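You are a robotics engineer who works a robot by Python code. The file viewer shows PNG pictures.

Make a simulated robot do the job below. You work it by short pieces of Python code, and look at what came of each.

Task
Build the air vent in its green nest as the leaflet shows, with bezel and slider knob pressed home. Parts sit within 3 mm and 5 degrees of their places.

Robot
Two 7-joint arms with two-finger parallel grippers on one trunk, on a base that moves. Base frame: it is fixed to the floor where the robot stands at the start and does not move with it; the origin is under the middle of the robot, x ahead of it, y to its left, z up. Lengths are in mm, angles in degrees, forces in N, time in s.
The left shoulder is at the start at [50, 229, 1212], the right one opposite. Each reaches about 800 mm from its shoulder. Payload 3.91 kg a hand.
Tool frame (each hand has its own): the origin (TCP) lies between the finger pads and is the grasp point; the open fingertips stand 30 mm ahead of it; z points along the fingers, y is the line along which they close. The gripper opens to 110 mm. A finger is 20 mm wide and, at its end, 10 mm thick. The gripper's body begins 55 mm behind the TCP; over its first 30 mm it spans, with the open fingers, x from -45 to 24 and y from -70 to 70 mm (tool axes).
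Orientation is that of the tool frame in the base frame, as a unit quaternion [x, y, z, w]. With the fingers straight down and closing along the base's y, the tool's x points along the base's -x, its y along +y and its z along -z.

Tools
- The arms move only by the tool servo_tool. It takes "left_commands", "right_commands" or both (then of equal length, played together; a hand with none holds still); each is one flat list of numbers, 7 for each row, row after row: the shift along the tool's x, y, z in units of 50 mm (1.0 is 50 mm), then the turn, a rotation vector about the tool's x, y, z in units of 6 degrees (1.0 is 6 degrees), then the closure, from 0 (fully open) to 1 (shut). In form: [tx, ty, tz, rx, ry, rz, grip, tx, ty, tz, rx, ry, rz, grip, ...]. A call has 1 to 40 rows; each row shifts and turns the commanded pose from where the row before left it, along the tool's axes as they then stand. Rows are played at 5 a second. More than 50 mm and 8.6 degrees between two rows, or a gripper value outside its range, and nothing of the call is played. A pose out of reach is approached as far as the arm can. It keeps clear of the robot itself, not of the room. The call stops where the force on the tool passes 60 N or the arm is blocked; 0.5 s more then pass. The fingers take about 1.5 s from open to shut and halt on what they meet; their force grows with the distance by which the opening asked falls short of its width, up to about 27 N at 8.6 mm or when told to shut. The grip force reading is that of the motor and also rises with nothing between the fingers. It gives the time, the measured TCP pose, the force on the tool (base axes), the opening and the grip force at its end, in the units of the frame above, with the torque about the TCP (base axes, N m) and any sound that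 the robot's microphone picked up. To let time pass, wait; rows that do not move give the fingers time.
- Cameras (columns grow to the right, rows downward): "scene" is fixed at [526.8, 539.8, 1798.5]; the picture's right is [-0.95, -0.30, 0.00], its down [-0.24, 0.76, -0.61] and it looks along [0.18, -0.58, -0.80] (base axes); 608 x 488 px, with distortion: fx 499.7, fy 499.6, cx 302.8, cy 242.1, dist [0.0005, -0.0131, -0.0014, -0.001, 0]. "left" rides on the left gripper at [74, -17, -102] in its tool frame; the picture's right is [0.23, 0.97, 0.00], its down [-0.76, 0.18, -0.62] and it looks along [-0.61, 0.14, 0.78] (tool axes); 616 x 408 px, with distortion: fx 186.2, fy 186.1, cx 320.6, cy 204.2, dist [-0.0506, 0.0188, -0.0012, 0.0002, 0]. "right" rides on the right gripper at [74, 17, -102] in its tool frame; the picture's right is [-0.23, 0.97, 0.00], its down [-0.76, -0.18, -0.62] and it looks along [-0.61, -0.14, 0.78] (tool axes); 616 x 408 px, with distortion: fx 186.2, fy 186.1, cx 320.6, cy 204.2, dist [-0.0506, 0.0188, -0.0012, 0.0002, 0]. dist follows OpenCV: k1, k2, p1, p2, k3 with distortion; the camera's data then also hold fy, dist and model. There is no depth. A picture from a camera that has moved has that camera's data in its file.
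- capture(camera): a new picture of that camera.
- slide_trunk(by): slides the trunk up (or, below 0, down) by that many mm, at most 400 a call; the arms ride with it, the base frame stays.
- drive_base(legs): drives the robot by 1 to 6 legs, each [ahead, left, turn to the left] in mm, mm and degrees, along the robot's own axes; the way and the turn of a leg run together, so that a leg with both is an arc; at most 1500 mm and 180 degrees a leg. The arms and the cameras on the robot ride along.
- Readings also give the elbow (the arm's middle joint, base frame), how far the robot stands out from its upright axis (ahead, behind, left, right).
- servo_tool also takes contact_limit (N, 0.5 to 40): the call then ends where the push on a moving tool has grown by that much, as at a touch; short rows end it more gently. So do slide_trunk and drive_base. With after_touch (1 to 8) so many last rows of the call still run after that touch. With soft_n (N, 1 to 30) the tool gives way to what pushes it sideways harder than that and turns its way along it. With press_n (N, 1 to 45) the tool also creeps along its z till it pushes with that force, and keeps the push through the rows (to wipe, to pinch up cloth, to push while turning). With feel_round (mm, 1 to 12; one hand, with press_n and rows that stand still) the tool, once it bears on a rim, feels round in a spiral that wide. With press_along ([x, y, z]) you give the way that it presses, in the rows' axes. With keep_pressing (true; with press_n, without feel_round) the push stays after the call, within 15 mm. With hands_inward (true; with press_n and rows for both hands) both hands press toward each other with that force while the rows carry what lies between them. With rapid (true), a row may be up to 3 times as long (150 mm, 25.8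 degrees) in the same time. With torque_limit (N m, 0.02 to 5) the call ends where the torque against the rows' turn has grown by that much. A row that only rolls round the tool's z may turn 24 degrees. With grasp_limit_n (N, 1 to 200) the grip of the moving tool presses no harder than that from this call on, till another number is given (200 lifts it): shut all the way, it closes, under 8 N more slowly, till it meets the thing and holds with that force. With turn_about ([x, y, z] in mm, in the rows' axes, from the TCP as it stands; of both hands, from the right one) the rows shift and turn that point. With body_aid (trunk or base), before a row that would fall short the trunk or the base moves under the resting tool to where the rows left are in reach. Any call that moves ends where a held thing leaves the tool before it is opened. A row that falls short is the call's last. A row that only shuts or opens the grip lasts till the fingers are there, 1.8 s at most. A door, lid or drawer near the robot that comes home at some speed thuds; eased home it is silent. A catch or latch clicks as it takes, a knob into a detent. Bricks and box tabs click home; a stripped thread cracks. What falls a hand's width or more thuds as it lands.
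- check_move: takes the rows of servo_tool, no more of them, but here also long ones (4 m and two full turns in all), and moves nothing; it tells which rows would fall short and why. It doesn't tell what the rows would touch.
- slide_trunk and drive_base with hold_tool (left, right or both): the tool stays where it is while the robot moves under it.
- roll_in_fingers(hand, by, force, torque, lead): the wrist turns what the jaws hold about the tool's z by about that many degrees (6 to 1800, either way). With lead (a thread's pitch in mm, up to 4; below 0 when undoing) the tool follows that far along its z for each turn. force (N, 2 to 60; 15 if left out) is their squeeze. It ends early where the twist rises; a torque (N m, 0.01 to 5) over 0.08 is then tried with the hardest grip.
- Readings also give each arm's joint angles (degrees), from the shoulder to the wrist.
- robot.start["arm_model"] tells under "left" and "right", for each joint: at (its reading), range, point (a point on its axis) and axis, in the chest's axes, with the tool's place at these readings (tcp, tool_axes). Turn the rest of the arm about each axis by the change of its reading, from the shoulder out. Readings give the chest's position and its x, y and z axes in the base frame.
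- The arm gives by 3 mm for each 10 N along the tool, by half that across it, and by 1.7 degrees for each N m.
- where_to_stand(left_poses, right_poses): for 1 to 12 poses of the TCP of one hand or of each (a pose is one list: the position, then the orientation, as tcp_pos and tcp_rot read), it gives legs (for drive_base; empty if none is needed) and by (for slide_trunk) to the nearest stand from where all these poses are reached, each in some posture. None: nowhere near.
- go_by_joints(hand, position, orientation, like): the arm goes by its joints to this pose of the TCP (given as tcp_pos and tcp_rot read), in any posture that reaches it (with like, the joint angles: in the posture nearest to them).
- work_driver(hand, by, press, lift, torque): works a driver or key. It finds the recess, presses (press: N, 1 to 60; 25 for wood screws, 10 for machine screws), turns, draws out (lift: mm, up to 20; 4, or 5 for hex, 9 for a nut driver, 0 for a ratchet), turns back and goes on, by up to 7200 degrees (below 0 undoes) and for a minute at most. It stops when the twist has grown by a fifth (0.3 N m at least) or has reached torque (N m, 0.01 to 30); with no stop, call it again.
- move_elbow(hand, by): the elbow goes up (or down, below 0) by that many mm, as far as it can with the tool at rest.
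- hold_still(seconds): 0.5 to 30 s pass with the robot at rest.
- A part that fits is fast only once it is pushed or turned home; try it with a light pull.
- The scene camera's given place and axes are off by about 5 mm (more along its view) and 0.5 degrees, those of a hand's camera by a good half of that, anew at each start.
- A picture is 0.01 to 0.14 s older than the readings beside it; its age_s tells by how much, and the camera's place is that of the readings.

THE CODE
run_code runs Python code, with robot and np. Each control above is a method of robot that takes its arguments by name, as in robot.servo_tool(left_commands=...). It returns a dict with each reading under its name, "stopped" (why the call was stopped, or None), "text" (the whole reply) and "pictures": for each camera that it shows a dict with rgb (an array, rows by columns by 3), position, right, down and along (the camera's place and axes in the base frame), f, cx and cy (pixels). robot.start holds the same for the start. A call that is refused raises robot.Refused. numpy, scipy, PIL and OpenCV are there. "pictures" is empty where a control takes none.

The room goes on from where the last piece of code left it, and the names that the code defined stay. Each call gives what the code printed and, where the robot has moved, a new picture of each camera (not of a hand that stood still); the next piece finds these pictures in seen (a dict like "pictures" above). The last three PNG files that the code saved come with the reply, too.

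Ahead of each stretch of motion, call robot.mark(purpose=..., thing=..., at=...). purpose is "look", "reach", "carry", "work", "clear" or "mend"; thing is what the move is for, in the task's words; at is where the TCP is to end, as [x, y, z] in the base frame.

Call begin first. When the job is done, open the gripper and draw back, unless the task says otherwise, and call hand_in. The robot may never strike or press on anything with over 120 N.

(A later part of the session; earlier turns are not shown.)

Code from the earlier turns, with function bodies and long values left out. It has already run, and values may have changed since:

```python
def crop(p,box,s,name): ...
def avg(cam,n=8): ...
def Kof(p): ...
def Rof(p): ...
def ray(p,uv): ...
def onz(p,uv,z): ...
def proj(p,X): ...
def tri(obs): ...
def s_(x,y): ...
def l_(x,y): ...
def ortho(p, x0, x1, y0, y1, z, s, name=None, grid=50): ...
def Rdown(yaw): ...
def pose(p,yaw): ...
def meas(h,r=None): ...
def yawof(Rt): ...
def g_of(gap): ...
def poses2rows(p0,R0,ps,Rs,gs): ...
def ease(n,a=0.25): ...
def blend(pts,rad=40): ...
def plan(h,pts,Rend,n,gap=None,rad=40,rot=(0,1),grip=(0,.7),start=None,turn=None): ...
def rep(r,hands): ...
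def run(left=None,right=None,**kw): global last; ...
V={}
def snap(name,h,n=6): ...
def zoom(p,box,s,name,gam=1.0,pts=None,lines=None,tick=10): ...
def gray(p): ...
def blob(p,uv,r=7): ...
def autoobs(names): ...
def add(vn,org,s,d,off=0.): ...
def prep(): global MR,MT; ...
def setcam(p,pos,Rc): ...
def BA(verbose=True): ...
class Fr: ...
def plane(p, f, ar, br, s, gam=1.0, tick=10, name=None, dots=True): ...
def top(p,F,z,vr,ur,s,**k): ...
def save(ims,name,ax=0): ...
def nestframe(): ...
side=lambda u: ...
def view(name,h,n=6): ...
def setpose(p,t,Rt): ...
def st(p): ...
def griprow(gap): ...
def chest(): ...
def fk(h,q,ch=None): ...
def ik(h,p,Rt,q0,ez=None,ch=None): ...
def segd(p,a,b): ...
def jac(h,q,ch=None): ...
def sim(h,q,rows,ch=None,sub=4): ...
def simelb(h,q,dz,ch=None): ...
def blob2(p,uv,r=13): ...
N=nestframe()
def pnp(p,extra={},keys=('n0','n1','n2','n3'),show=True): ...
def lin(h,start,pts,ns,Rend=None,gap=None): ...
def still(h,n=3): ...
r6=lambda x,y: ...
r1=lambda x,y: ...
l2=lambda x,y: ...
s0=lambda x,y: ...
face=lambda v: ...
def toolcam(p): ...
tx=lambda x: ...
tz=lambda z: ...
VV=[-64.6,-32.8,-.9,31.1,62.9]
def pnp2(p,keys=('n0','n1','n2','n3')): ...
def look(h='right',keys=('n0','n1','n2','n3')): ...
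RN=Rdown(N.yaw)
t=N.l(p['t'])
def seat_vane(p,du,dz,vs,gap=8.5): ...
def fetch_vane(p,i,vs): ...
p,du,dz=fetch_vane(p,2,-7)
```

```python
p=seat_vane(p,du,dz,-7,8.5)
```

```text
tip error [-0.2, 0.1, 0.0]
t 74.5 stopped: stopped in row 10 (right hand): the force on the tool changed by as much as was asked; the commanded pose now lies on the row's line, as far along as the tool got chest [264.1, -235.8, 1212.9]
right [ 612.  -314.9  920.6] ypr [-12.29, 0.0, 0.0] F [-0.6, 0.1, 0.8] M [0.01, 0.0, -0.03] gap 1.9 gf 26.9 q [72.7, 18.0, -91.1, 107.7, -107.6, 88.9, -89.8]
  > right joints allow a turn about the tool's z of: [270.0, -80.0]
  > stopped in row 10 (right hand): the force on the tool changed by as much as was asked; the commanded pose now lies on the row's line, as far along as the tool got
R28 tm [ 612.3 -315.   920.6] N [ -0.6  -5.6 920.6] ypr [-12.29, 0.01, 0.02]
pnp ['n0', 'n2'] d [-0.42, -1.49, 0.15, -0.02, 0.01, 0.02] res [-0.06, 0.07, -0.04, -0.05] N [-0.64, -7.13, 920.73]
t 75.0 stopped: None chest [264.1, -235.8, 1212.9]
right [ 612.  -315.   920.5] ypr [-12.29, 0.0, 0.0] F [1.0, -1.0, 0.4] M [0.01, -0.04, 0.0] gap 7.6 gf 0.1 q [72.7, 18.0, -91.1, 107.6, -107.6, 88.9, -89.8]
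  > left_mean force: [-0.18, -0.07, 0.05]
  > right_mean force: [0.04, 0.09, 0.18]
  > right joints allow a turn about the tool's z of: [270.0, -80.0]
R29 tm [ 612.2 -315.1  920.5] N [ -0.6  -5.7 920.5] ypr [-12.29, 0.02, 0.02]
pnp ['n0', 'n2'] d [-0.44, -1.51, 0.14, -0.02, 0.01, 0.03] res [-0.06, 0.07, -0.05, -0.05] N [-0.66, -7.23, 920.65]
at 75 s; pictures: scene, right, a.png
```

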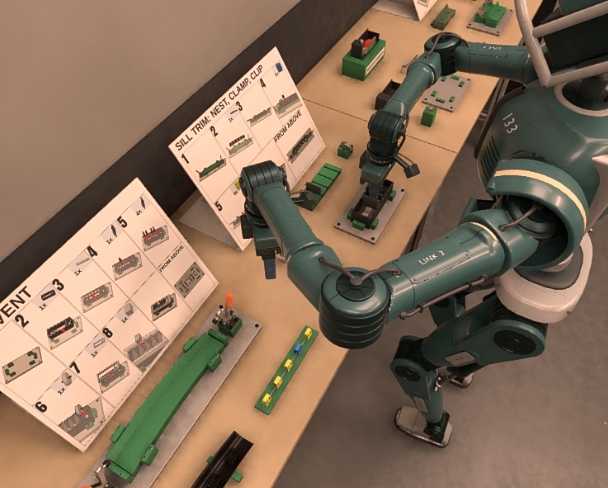

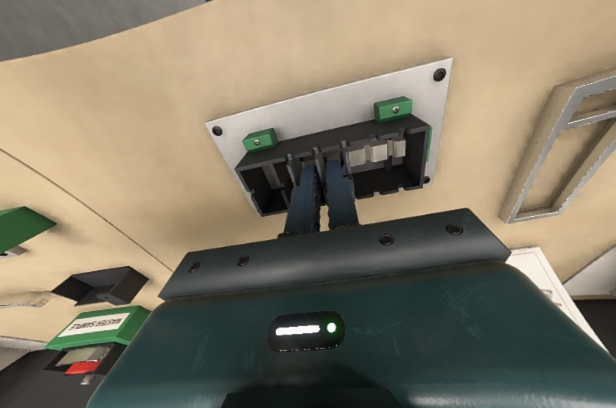

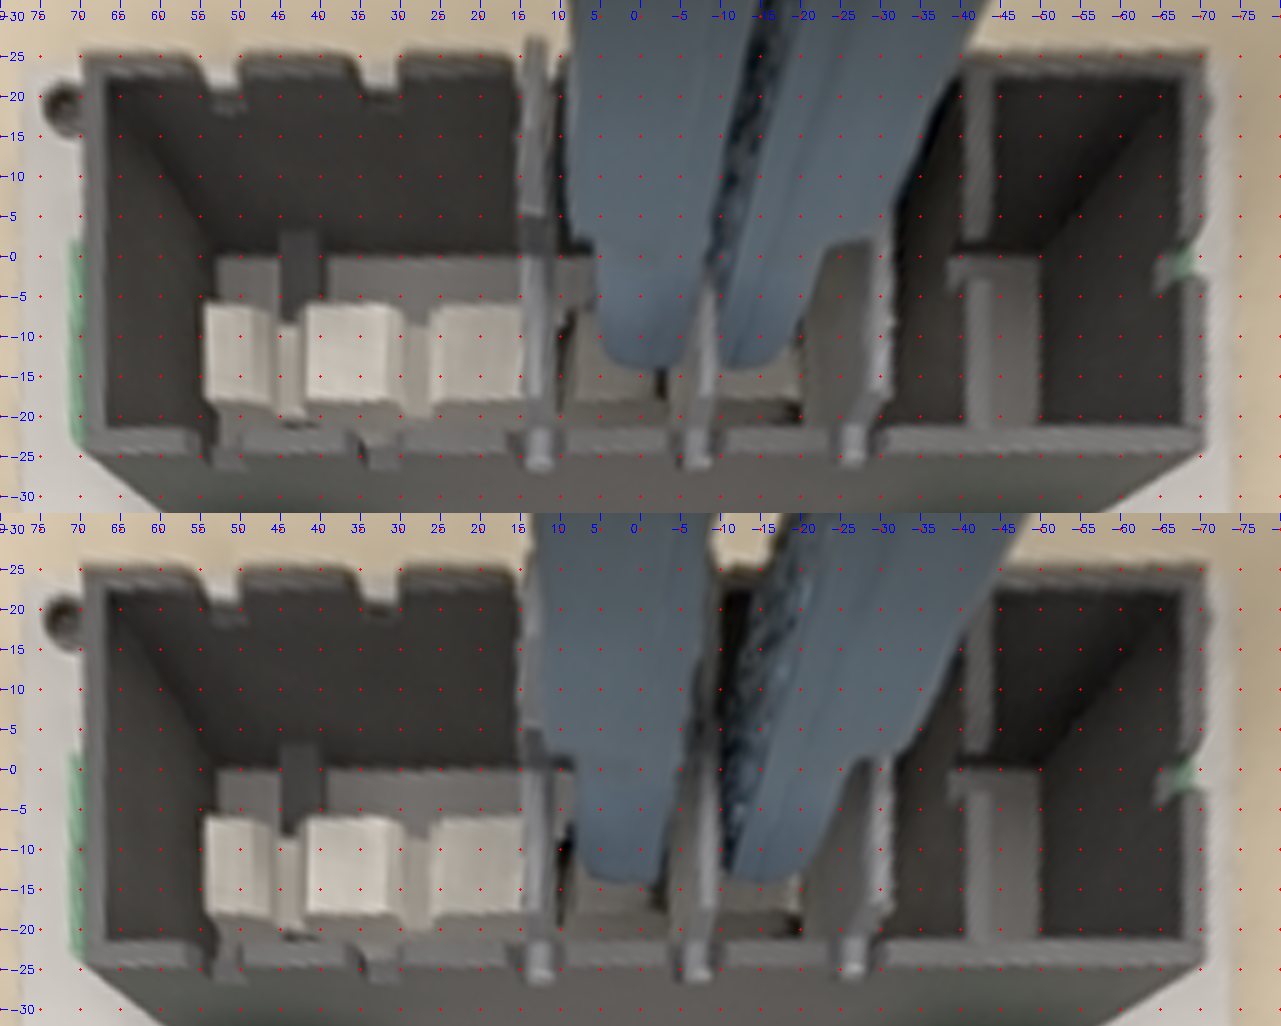

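```python
print(robot.check_move(right_commands=plan('right',[p['t']+[0,0,58],N.w([150,63,985]),N.w([150,63,905])],N.yaw,12,start=st(p)))['text'])
p,du,dz=fetch_vane(p,3,33)
```

```text
every row is in reach
t 77.8 stopped: None chest [264.2, -235.7, 1212.9]
right [ 768.9 -310.7  932.4] ypr [-12.17, -0.22, 0.14] F [-0.6, 0.1, -0.4] M [-0.03, 0.02, 0.0] gap 14.5 gf 0.1 q [77.4, 3.3, -87.8, 65.7, -102.1, 85.9, -117.2]
  > right joints allow a turn about the tool's z of: [310.0, -50.0]
R30 tm [ 768.8 -311.4  931.7] N [151.5  31.6 931.7] ypr [-12.16, -0.24, 0.22]
pnp ['n1'] d [0.26, -0.61, 0.31, -0.01, 0.0, 0.02] res [-0.04, 0.05] N [151.88, 31.06, 931.99]
t 79.5 stopped: None chest [264.2, -235.5, 1212.9]
right [ 767.1 -309.3  905.1] ypr [-12.17, -0.2, 0.25] F [0.5, 1.6, -0.1] M [0.11, -0.01, -0.05] gap 1.7 gf 27.1 q [75.2, 2.9, -89.2, 64.7, -103.5, 83.4, -117.4]
  > left_mean force: [0.04, -0.22, 0.0]
  > right_mean force: [0.21, 0.48, -0.01]
  > right joints allow a turn about the tool's z of: [310.0, -50.0]
R31 tm [ 767.  -309.8  905.6] N [149.4  32.9 905.6] ypr [-12.12, -0.16, 0.25]
pnp [] d [0.0, 0.0, 0.0, 0.0, 0.0, 0.0] res [] N [149.45, 32.88, 905.64]
du,dz 0.6505789350567568 -1.1233584975562962
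t 82.1 stopped: None chest [264.9, -236.8, 1214.1]
right [ 620.5 -276.6  953. ] ypr [-12.17, -0.22, 0.14] F [0.3, -0.2, -0.3] M [0.0, -0.01, -0.02] gap 1.8 gf 27.6 q [76.0, 11.0, -88.9, 103.6, -104.0, 91.5, -87.6]
  > right joints allow a turn about the tool's z of: [270.0, -80.0]
R32 tm [ 620.5 -278.1  953. ] N [ -0.5  32.2 953. ] ypr [-12.19, -0.22, 0.15]
pnp ['n0', 'n2', 'n3'] d [0.21, -0.59, 0.02, -0.01, -0.01, 0.02] res [0.01, 0.03, -0.08, -0.01, 0.04, 0.03] N [-0.14, 31.68, 953.04]
t 83.2 stopped: None chest [264.9, -236.8, 1214.1]
right [ 620.4 -278.   948.5] ypr [-12.29, -0.22, 0.14] F [0.1, 0.6, 0.1] M [0.02, 0.01, -0.01] gap 1.8 gf 27.3 q [75.5, 10.8, -89.3, 103.2, -104.5, 91.1, -87.6]
  > right joints allow a turn about the tool's z of: [270.0, -80.0]
R33 tm [ 620.5 -278.1  948.7] N [ -0.4  32.2 948.7] ypr [-12.23, -0.21, 0.19]
pnp ['n0', 'n2', 'n3'] d [0.13, 0.1, -0.42, 0.0, -0.0, 0.04] res [0.09, 0.08, -0.05, -0.07, 0.0, -0.02] N [-0.3, 32.35, 948.28]
at 83 s; pictures: scene, right, b.png
```

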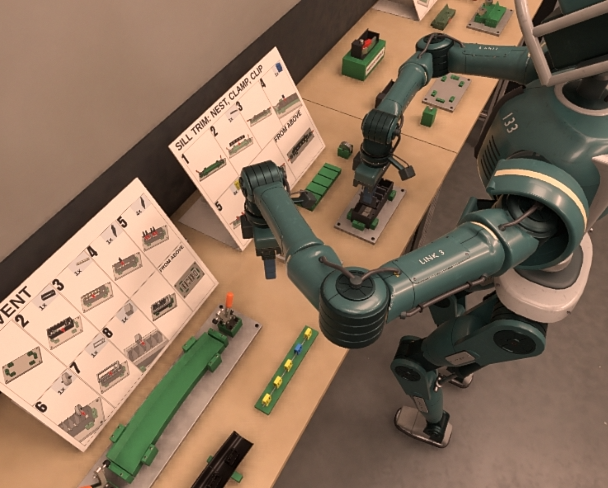

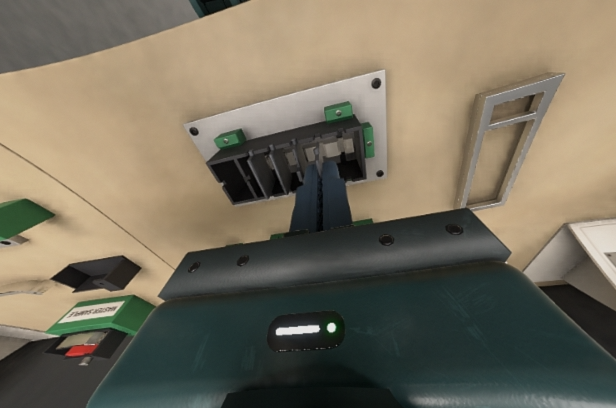

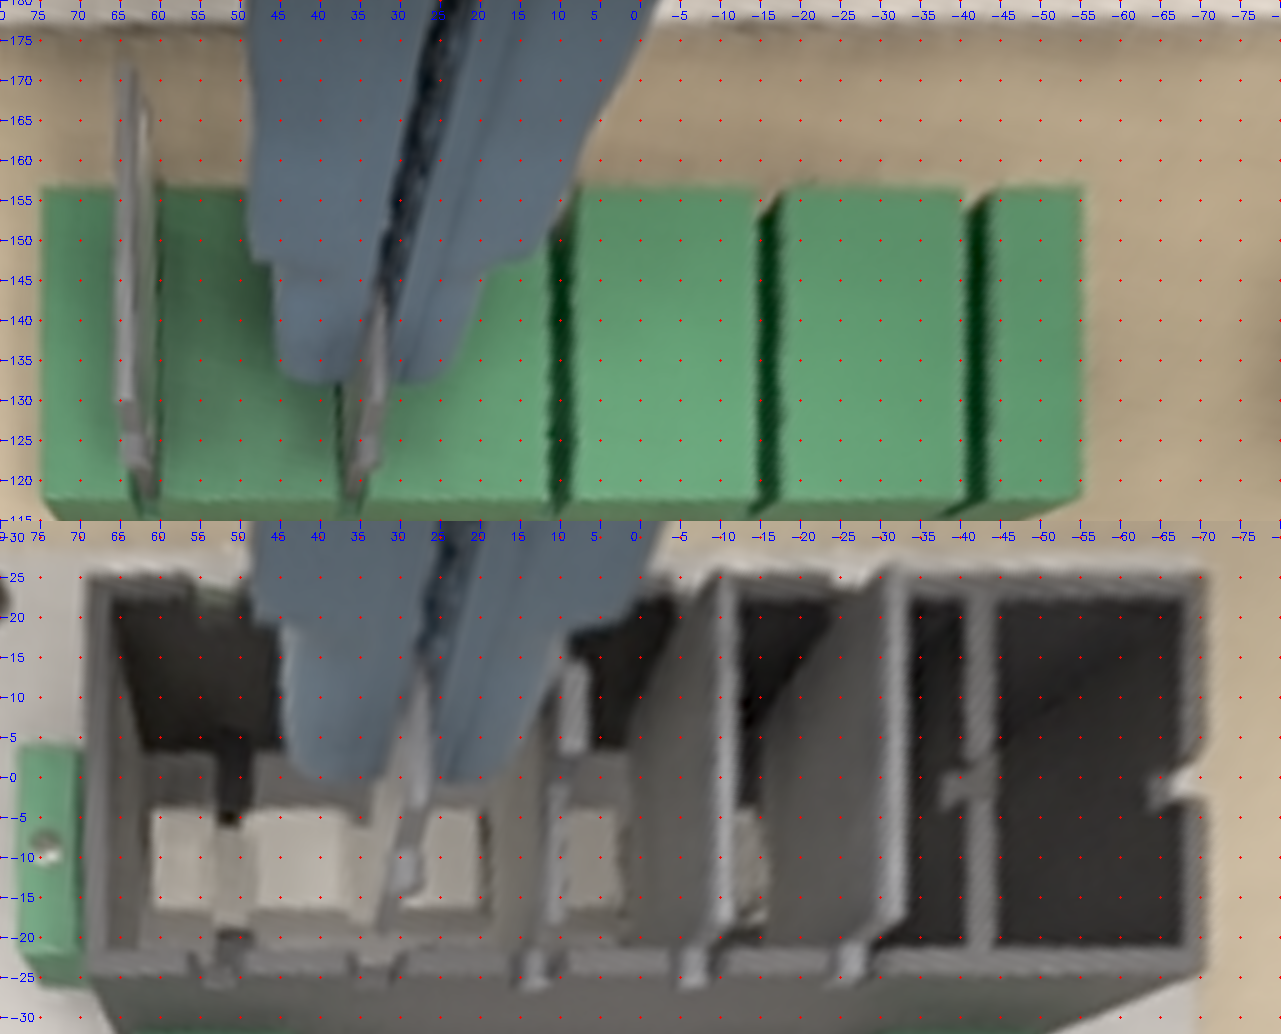

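```python
p=seat_vane(p,1.2,dz,33,8.5)
```

```text
tip error [-0.45, 0.47, 0.0]
t 86.1 stopped: stopped in row 11 (right hand): the force on the tool changed by as much as was asked; the commanded pose now lies on the row's line, as far along as the tool got chest [264.9, -236.8, 1214.0]
right [ 619.5 -275.9  919.7] ypr [-12.29, -0.22, 0.14] F [-0.9, 1.0, -0.2] M [0.03, -0.01, -0.02] gap 1.8 gf 27.3 q [73.2, 10.7, -91.9, 102.0, -107.4, 88.4, -88.0]
  > right joints allow a turn about the tool's z of: [270.0, -80.0]
  > stopped in row 11 (right hand): the force on the tool changed by as much as was asked; the commanded pose now lies on the row's line, as far along as the tool got
R34 tm [ 619.7 -276.   920.2] N [ -1.7  34.1 920.2] ypr [-12.23, -0.24, 0.17]
pnp ['n0', 'n2', 'n3'] d [-0.55, -1.21, 0.1, -0.02, 0.01, 0.03] res [-0.02, 0.08, -0.08, -0.09, -0.0, 0.03] N [-1.94, 32.81, 920.34]
t 86.6 stopped: None chest [264.9, -236.8, 1214.1]
right [ 618.6 -276.7  919.8] ypr [-12.17, -0.22, 0.14] F [-0.6, 0.4, -0.4] M [-0.04, -0.01, 0.0] gap 8.1 gf 0.0 q [73.2, 10.9, -91.9, 102.0, -107.4, 88.4, -88.2]
  > left_mean force: [0.07, -0.03, -0.02]
  > right_mean force: [-0.09, 0.2, -0.24]
  > right joints allow a turn about the tool's z of: [270.0, -80.0]
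R35 tm [ 619.5 -278.3  920.1] N [ -1.4  31.8 920.1] ypr [-12.21, -0.18, 0.16]
pnp ['n0', 'n2', 'n3'] d [-0.05, 0.06, 0.15, -0.0, -0.0, 0.02] res [0.01, 0.06, -0.02, -0.07, 0.03, 0.03] N [-1.45, 31.88, 920.21]
at 87 s; pictures: scene, right, a.png
```

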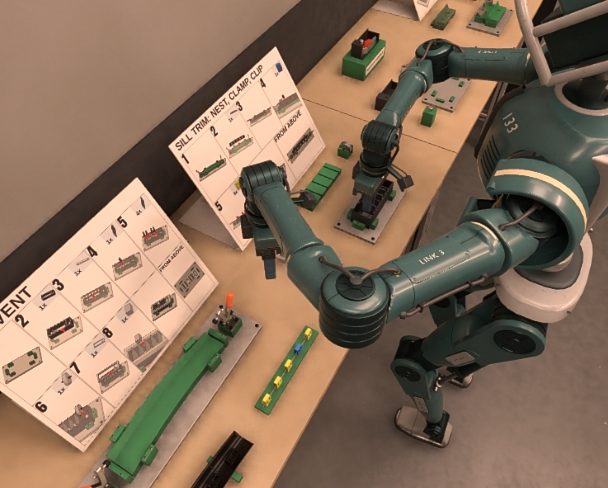

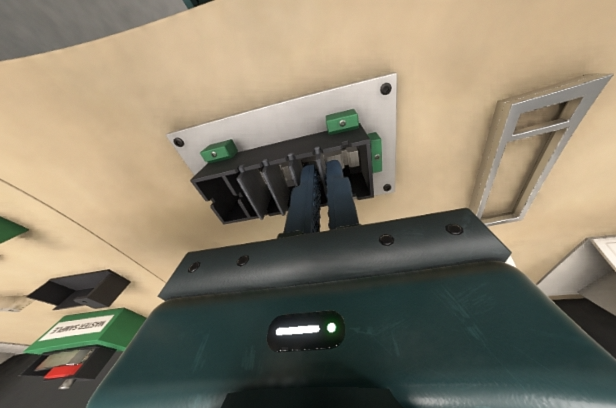

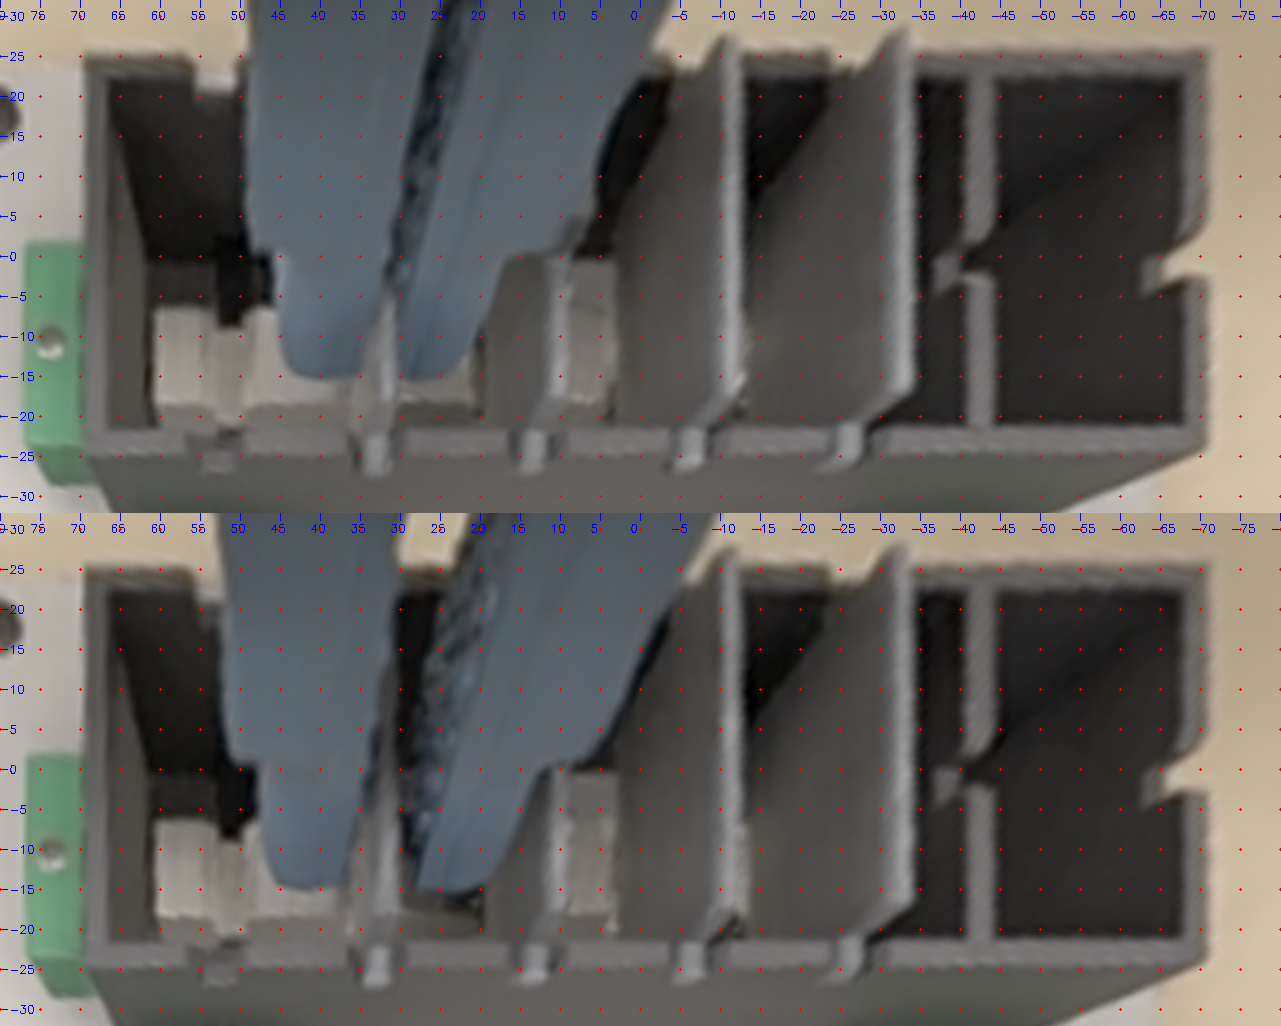

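```python
p,du,dz=fetch_vane(p,4,52.9)
```

```text
t 89.4 stopped: None chest [265.0, -236.7, 1214.1]
right [ 773.4 -277.9  931.2] ypr [-12.06, -0.09, 0.24] F [0.3, 0.5, -0.2] M [0.01, 0.01, -0.02] gap 14.8 gf 0.1 q [77.7, -2.9, -88.5, 59.3, -101.6, 85.5, -117.3]
  > right joints allow a turn about the tool's z of: [310.0, -50.0]
R36 tm [ 772.9 -279.   931.3] N [148.6  64.2 931.3] ypr [-12.09, -0.03, 0.2]
pnp ['n1'] d [0.28, -0.4, 0.24, -0.01, 0.0, 0.02] res [-0.02, 0.05] N [148.94, 63.87, 931.5]
t 91.0 stopped: None chest [265.0, -236.4, 1214.1]
right [ 775.3 -279.   907.5] ypr [-12.17, -0.07, 0.47] F [1.1, 2.8, 0.0] M [0.11, -0.01, -0.07] gap 2.0 gf 27.5 q [75.7, -3.5, -89.7, 57.2, -102.6, 82.9, -118.5]
  > left_mean force: [-0.26, -0.13, 0.13]
  > right_mean force: [0.57, 1.35, 0.06]
  > right joints allow a turn about the tool's z of: [300.0, -50.0]
R37 tm [ 775.3 -279.6  907.8] N [151.   64.1 907.8] ypr [-12.15, -0.08, 0.42]
pnp ['n1'] d [-0.1, -0.55, 0.64, -0.02, 0.02, 0.01] res [-0.04, 0.04] N [151.02, 63.57, 908.4]
du,dz -0.9191887925659614 1.6373743805178265
t 93.7 stopped: None chest [264.9, -236.8, 1214.1]
right [ 626.  -260.5  954.1] ypr [-12.17, 0.01, 0.11] F [0.0, 0.1, 0.9] M [0.01, -0.02, -0.03] gap 1.8 gf 26.9 q [76.7, 7.4, -89.3, 100.1, -103.2, 91.2, -87.3]
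  > right joints allow a turn about the tool's z of: [270.0, -80.0]
R38 tm [ 625.9 -260.8  954.5] N [  1.   50.3 954.5] ypr [-12.19, -0.01, 0.1]
pnp ['n0', 'n2', 'n3'] d [-0.34, 0.64, -0.2, 0.01, 0.0, 0.02] res [0.05, 0.04, 0.02, -0.1, -0.01, 0.0] N [0.58, 50.84, 954.32]
t 94.6 stopped: None chest [265.0, -236.8, 1214.1]
right [ 627.1 -258.   950.3] ypr [-12.17, 0.01, 0.11] F [-0.3, -0.7, -0.2] M [0.0, -0.02, -0.02] gap 1.8 gf 26.9 q [76.3, 7.0, -89.7, 99.3, -103.6, 90.7, -87.6]
  > right joints allow a turn about the tool's z of: [270.0, -80.0]
R39 tm [ 626.9 -258.6  950.2] N [  1.6  52.7 950.2] ypr [-12.24, -0.0, 0.12]
pnp ['n0', 'n2', 'n3'] d [0.62, 0.08, -0.28, 0.01, -0.01, 0.05] res [0.1, 0.12, -0.06, -0.08, 0.01, 0.01] N [2.19, 52.91, 949.96]
at 95 s; pictures: scene, right, b.png
```

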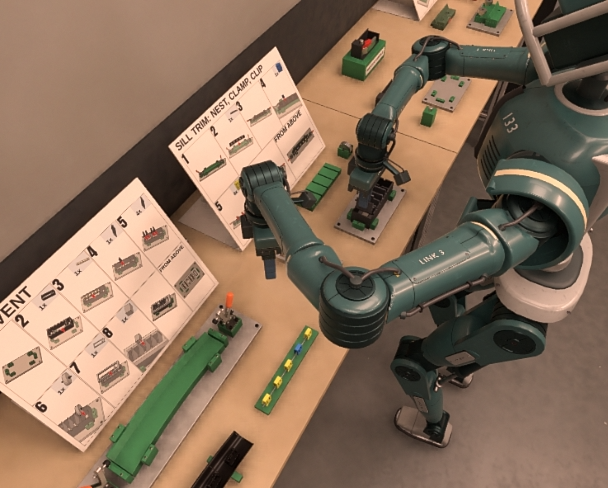

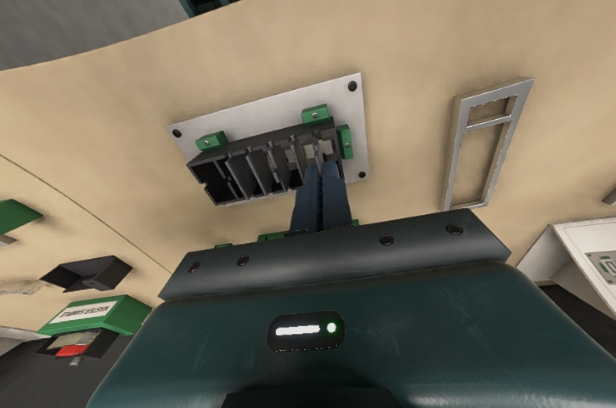

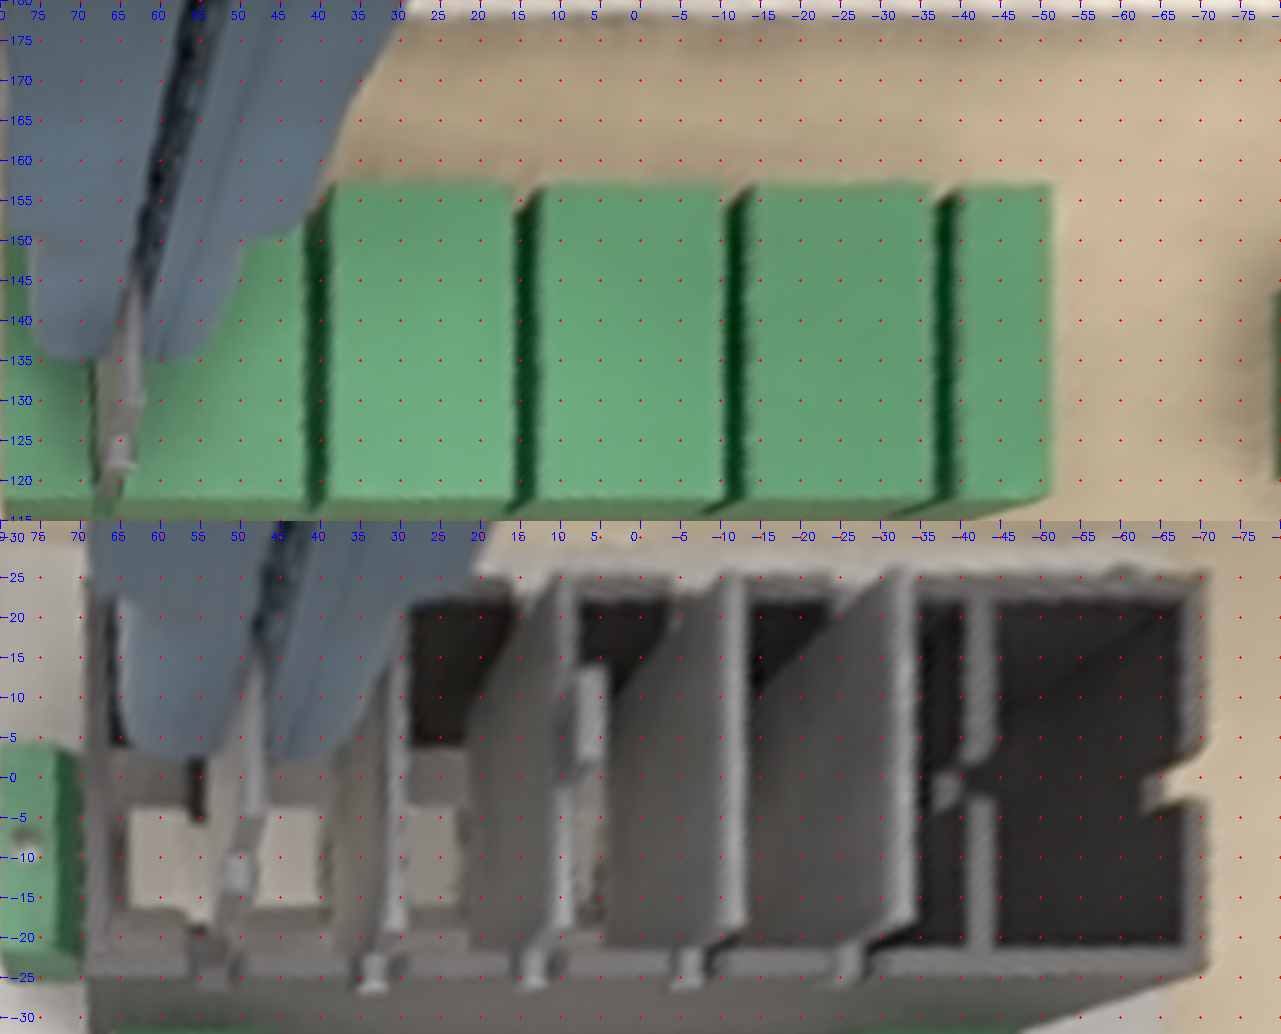

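```python
p=seat_vane(p,-.6,dz,52.8,5.7)
ims=[]
for nm in ('R9','R10','R11','R17'):
    q_=V[nm]; u=proj(q_,N.w([146,-148,875]))[0].astype(int); ims.append(zoom(q_,(u[0]-35,u[1]-30,u[0]+35,u[1]+30),10,None,.8))
save([np.hstack(ims[:2]),np.hstack(ims[2:])],'b.png')
save([np.hstack([top(V[nm],N,z,(-125,-175),(175,120),7,tick=5,gam=.8) for nm in ('R9','R10','R11','R4')]) for z in (876,892)],'c.png')
```

```text
tip error [-0.95, -0.23, 0.0]
t 96.0 stopped: stopped in row 4 (right hand): the force on the tool changed by as much as was asked; the commanded pose now lies on the row's line, as far along as the tool got chest [264.9, -236.8, 1214.0]
right [ 627.7 -258.1  944.7] ypr [-12.29, -0.33, 0.15] F [-0.1, 0.2, 0.7] M [-0.01, 0.01, 0.0] gap 1.8 gf 27.5 q [76.0, 7.0, -90.1, 99.2, -104.3, 90.2, -87.6]
  > right joints allow a turn about the tool's z of: [270.0, -80.0]
  > stopped in row 4 (right hand): the force on the tool changed by as much as was asked; the commanded pose now lies on the row's line, as far along as the tool got
R40 tm [ 628.1 -257.9  945.3] N [  2.6  53.7 945.3] ypr [-12.2, -0.32, 0.15]
pnp ['n0', 'n2', 'n3'] d [-0.59, -0.46, 0.21, -0.01, 0.0, 0.01] res [0.0, 0.02, -0.05, -0.13, -0.03, 0.12] N [2.16, 53.08, 945.55]
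NOT DOWN
at 96 s; pictures: scene, right, a.png, b.png, c.png
```

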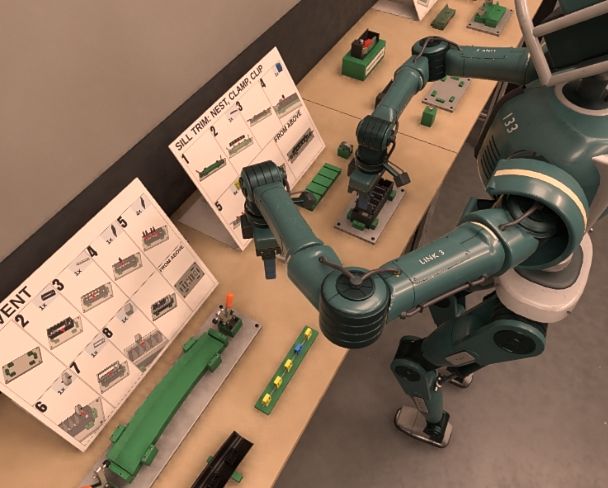

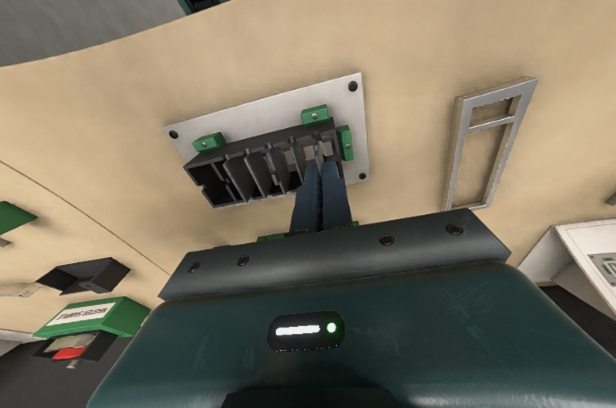

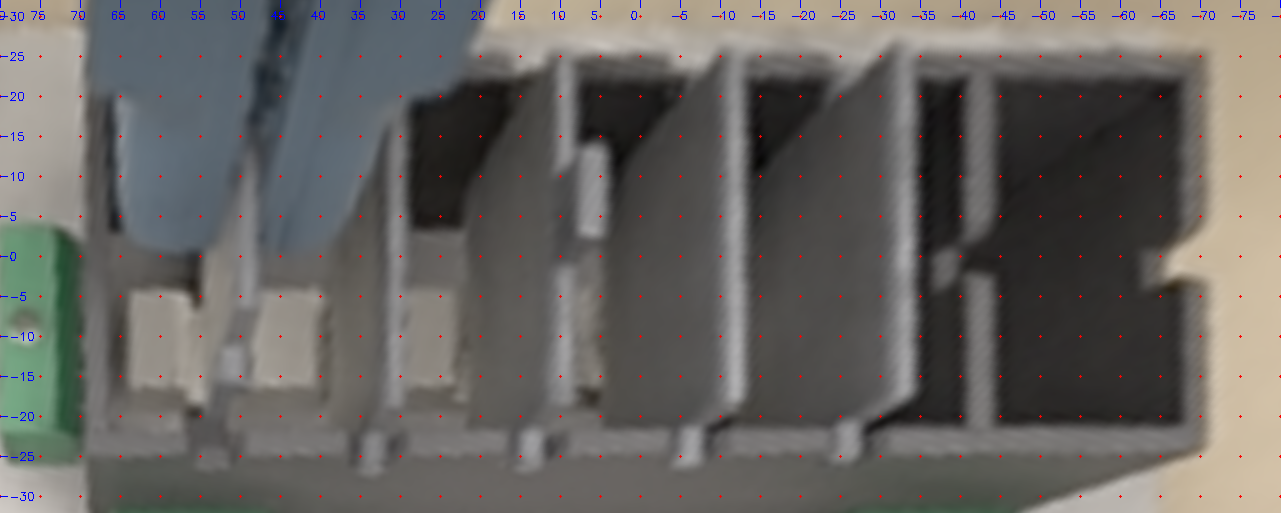

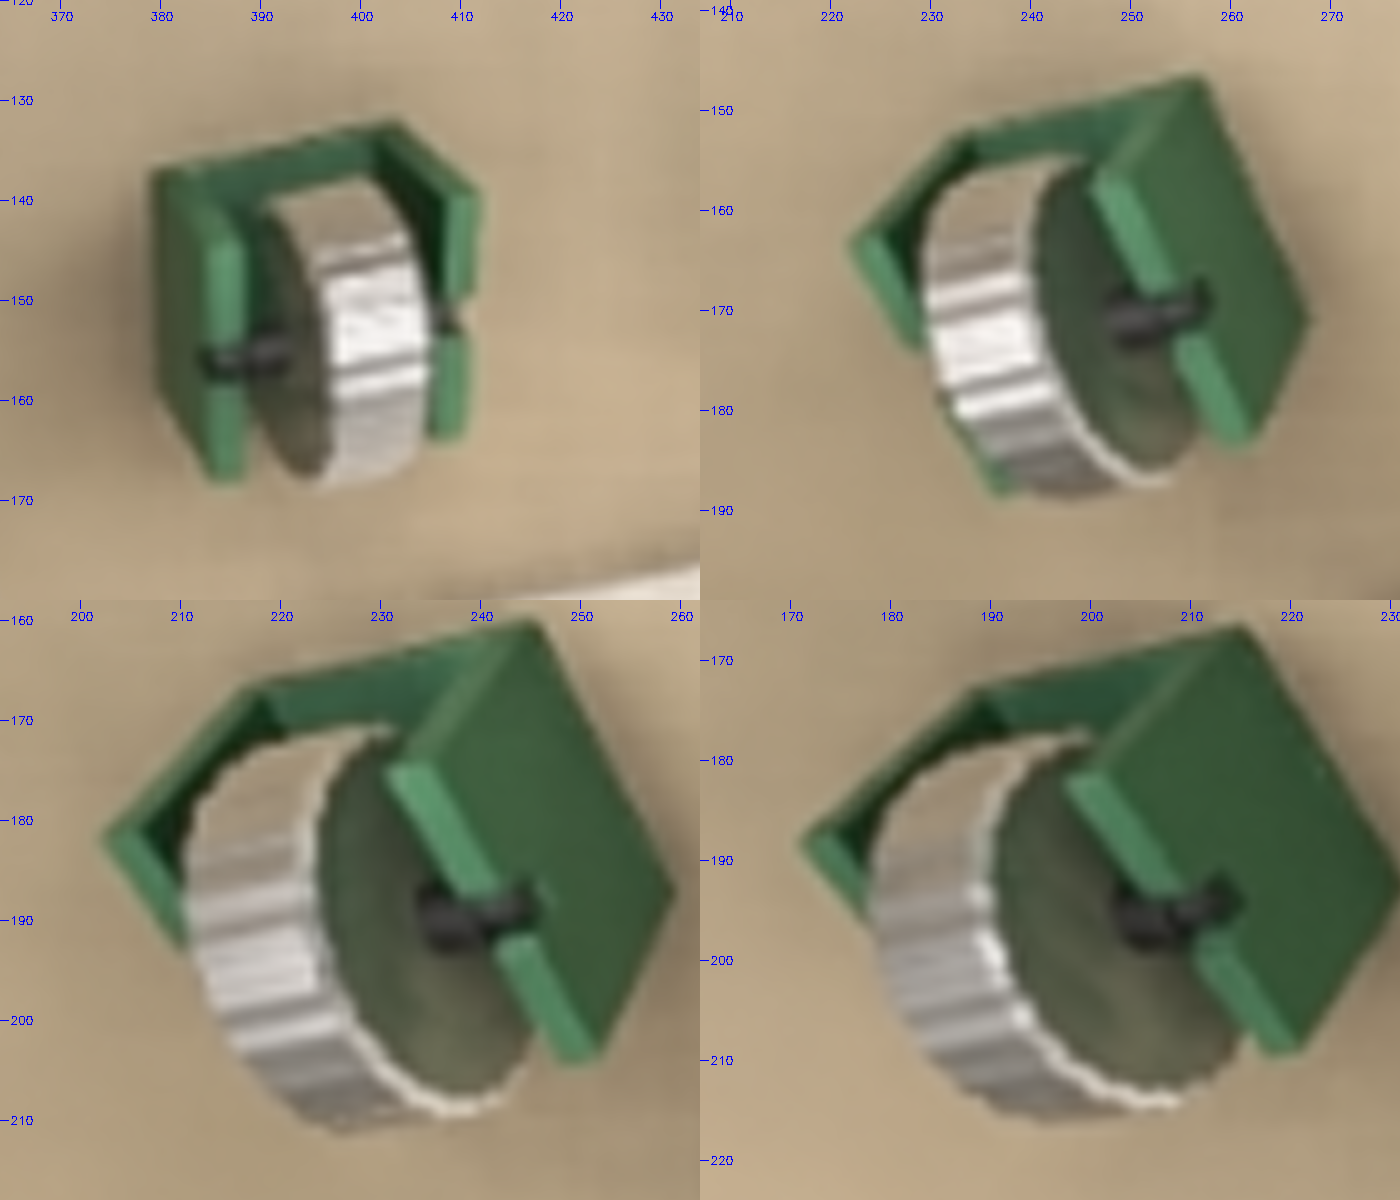

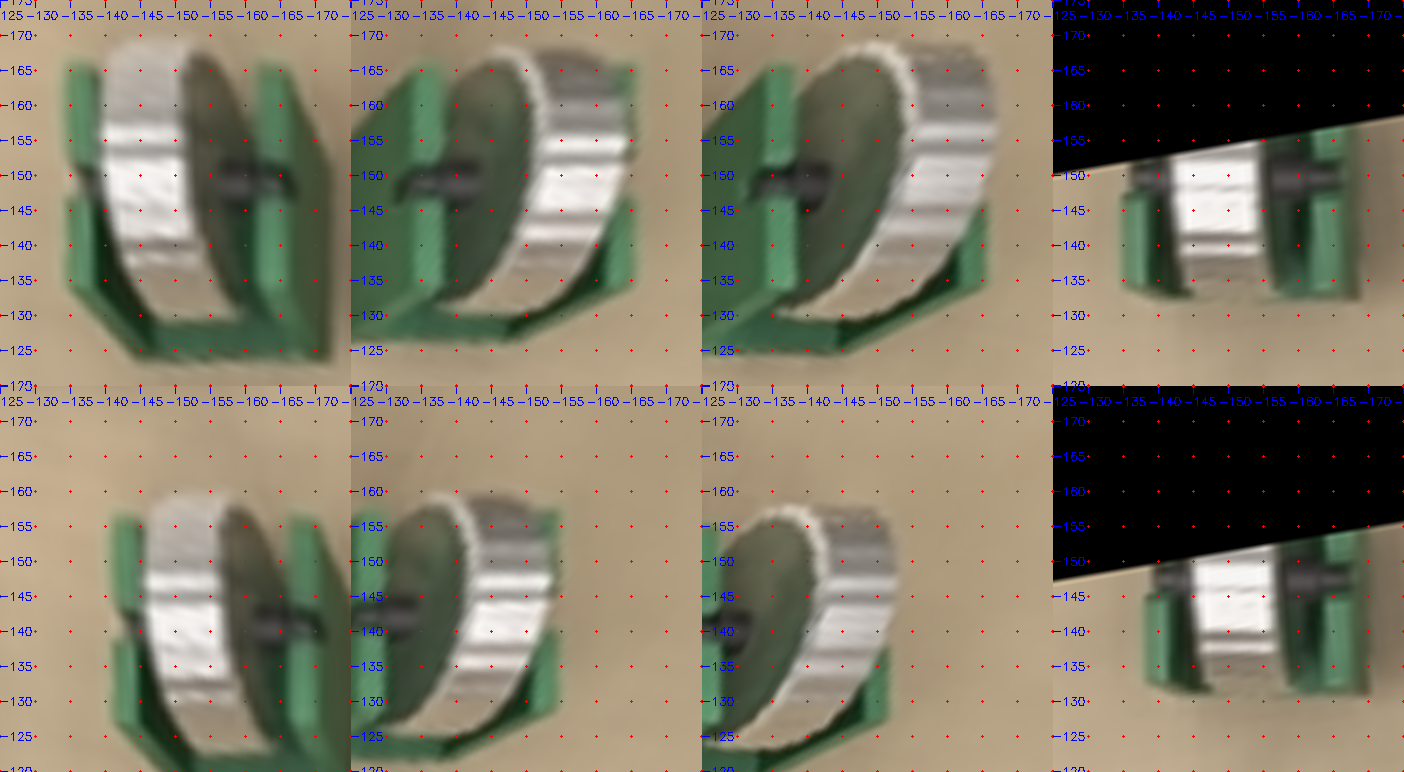

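```python
t=N.l(p['t'])
r=run(right=lin('right',(p['t'],RN),[N.w([t[0]-1.2,t[1]-.1,t[2]+.2]),N.w([t[0]-1.2,t[1]-.1,t[2]-1]),N.w([t[0]-1.2,t[1]-.1,917.5+dz])],[1,1,8]),contact_limit=5)
p=look(keys=('n0','n2','n3'))
ims=[top(p,N,897.3,(80,-80),(32,-32),8,gam=.6,tick=5)]
if p['t'][2]-dz<922.8:
    robot.mark(purpose='clear',thing='vane',at=list(p['t']+[0,0,45]))
    r=run(right=griprow(5.7)); p=look(keys=('n0','n2','n3')); ims.append(top(p,N,897.3,(80,-80),(32,-32),8,gam=.6,tick=5))
save(ims,'a.png')
save([np.hstack([plane(V[nm],face(v),(125,175),(900,850),9,gam=.7,tick=5) for nm,v in (('R9',-156),('R11',-144),('R25',-144))])],'b.png')
```

```text
t 98.7 stopped: stopped in row 10 (right hand): the force on the tool changed by as much as was asked; the commanded pose now lies on the row's line, as far along as the tool got chest [264.8, -236.8, 1214.0]
right [ 626.1 -257.2  923. ] ypr [-12.29, -0.33, 0.15] F [0.2, -0.9, 0.0] M [0.02, 0.04, 0.0] gap 1.8 gf 26.6 q [74.1, 7.0, -92.3, 98.4, -106.5, 88.0, -87.8]
  > right joints allow a turn about the tool's z of: [270.0, -80.0]
  > stopped in row 10 (right hand): the force on the tool changed by as much as was asked; the commanded pose now lies on the row's line, as far along as the tool got
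R41 tm [ 626.  -257.8  922.7] N [  0.5  53.3 922.7] ypr [-12.24, -0.29, 0.14]
pnp ['n0', 'n2', 'n3'] d [-0.51, -0.18, -0.1, -0.0, 0.0, 0.02] res [0.03, 0.03, -0.07, -0.1, 0.01, 0.06] N [0.01, 53.01, 922.65]
t 99.7 stopped: None chest [265.0, -236.6, 1214.1]
right [ 626.2 -256.9  923. ] ypr [-12.29, -0.33, 0.15] F [-1.3, 0.1, 0.0] M [0.01, 0.01, -0.04] gap 5.8 gf 0.0 q [74.1, 7.0, -92.3, 98.4, -106.5, 88.0, -87.8]
  > left_mean force: [-0.06, 0.11, -0.06]
  > right_mean force: [-0.35, -1.03, 0.43]
  > right joints allow a turn about the tool's z of: [270.0, -80.0]
R42 tm [ 626.  -257.5  922.7] N [  0.5  53.5 922.7] ypr [-12.23, -0.28, 0.13]
pnp ['n0', 'n2', 'n3'] d [-0.56, -0.22, -0.11, -0.0, 0.0, 0.03] res [0.02, 0.03, -0.09, -0.08, 0.04, 0.02] N [0.01, 53.21, 922.63]
at 100 s; pictures: scene, right, a.png, b.png
```

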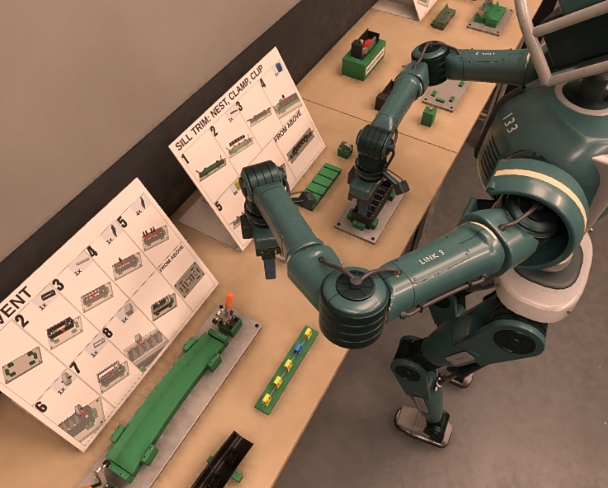

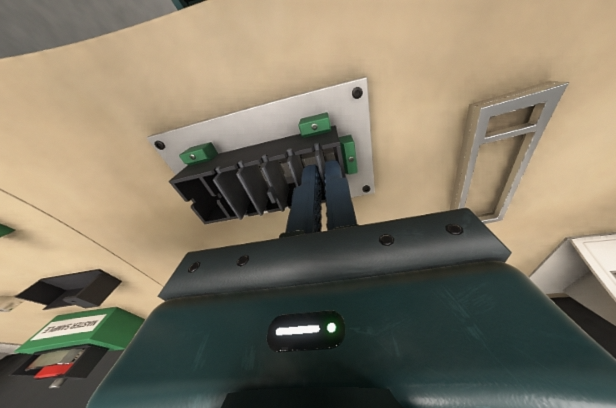

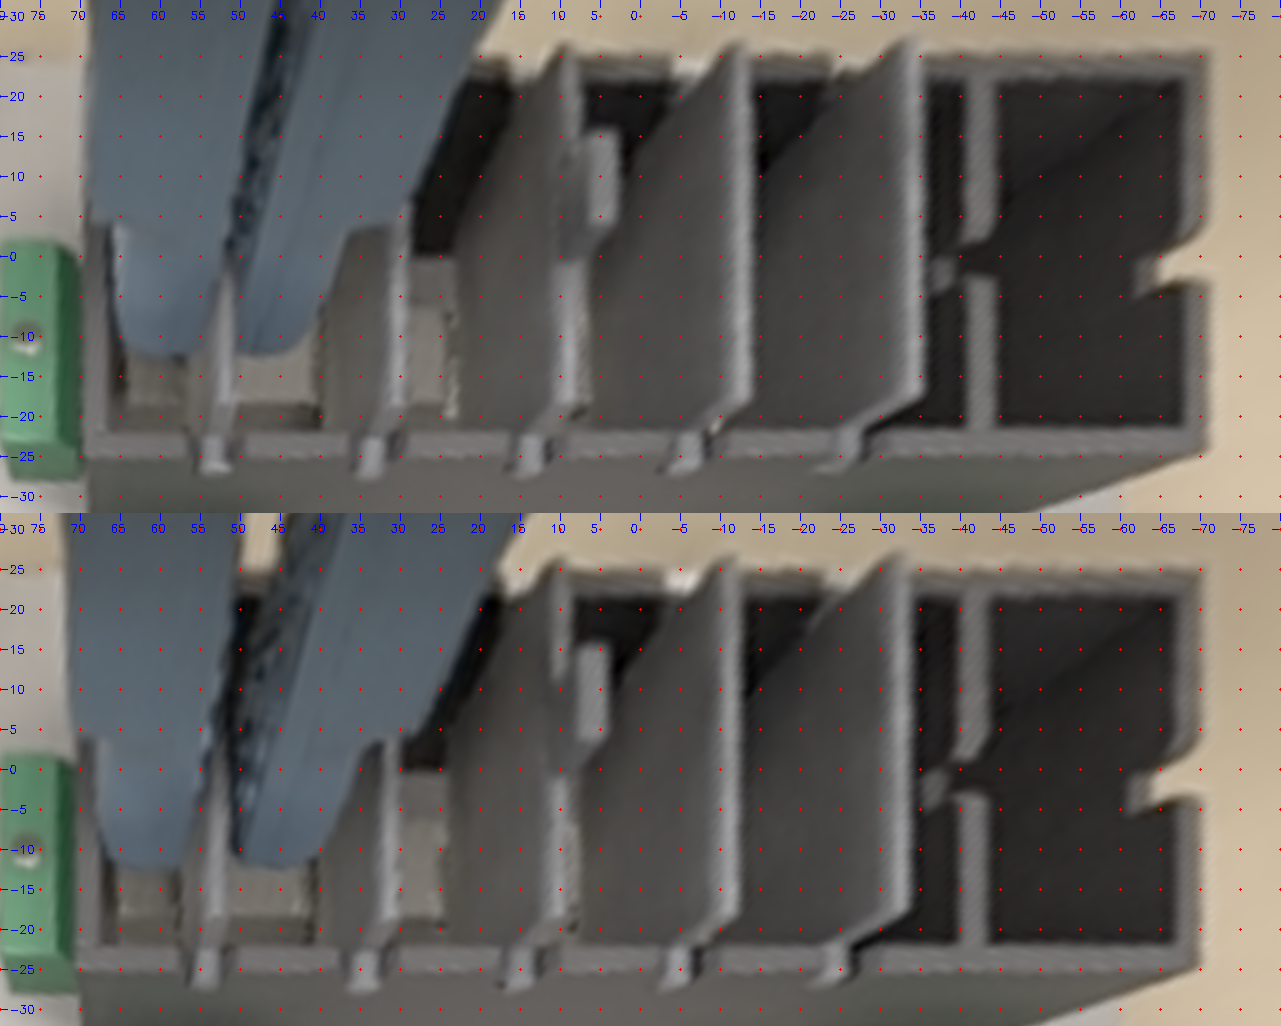

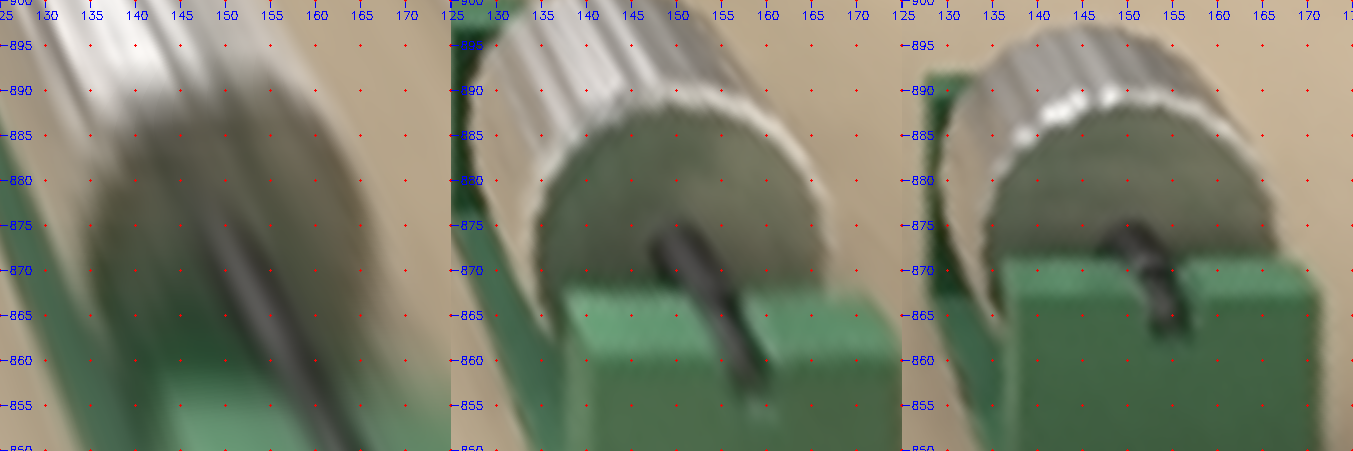

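```python
tg=N.w([150.2,-150,908.8]); robot.mark(purpose='reach',thing='thumbwheel',at=list(tg))
u1=p['t']+N.R.apply([0,-.7,1.5]); up=p['t']+N.R.apply([0,-.4,18])
r=run(right=lin('right',(p['t'],RN),[u1,up],[1,2])+plan('right',[p['t']+[0,0,60],N.w([150,-150,975]),N.w([150,-150,934])],N.yaw,12,start=(up,RN),rad=28,gap=26,grip=(.2,.7)))
a=look(keys=('n1',))
r=run(right=plan('right',[tg],N.yaw,4,start=(a['t'],RN))+griprow(26)+griprow(0))
b=look(keys=('n1',))
save([np.hstack([top(q_,N,z,(-125,-175),(175,120),7,tick=5,gam=.8) for q_ in (a,b) for z in (876,889.5)])],'c.png')
```

```text
t 103.2 stopped: None chest [265.0, -236.8, 1214.1]
right [ 727.  -488.7  932.5] ypr [-12.06, -0.13, -0.1] F [0.1, 0.2, 0.4] M [0.0, -0.01, 0.02] gap 26.2 gf 0.0 q [76.8, 33.1, -87.2, 86.9, -101.0, 85.0, -125.8]
  > right joints allow a turn about the tool's z of: [310.0, -40.0]
R43 tm [ 727.4 -489.   932.5] N [ 149.4 -150.7  932.5] ypr [-12.1, -0.16, -0.11]
pnp [] d [0.0, 0.0, 0.0, 0.0, 0.0, 0.0] res [] N [149.35, -150.71, 932.49]
t 105.0 stopped: None chest [264.9, -236.8, 1214.1]
right [ 729.4 -486.8  910.9] ypr [-12.06, -0.24, -0.09] F [0.3, -0.4, -0.1] M [-0.01, -0.04, 0.04] gap 10.8 gf 26.7 q [74.9, 32.0, -88.1, 84.8, -102.5, 82.7, -126.4]
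  > left_mean force: [-0.22, 0.19, -0.09]
  > right_mean force: [0.21, 0.09, 0.0]
  > right joints allow a turn about the tool's z of: [320.0, -40.0]
R44 tm [ 729.7 -487.5  910.4] N [ 151.3 -148.7  910.4] ypr [-12.1, -0.16, -0.1]
pnp [] d [0.0, 0.0, 0.0, 0.0, 0.0, 0.0] res [] N [151.27, -148.69, 910.37]
at 105 s; pictures: scene, right, c.png
```

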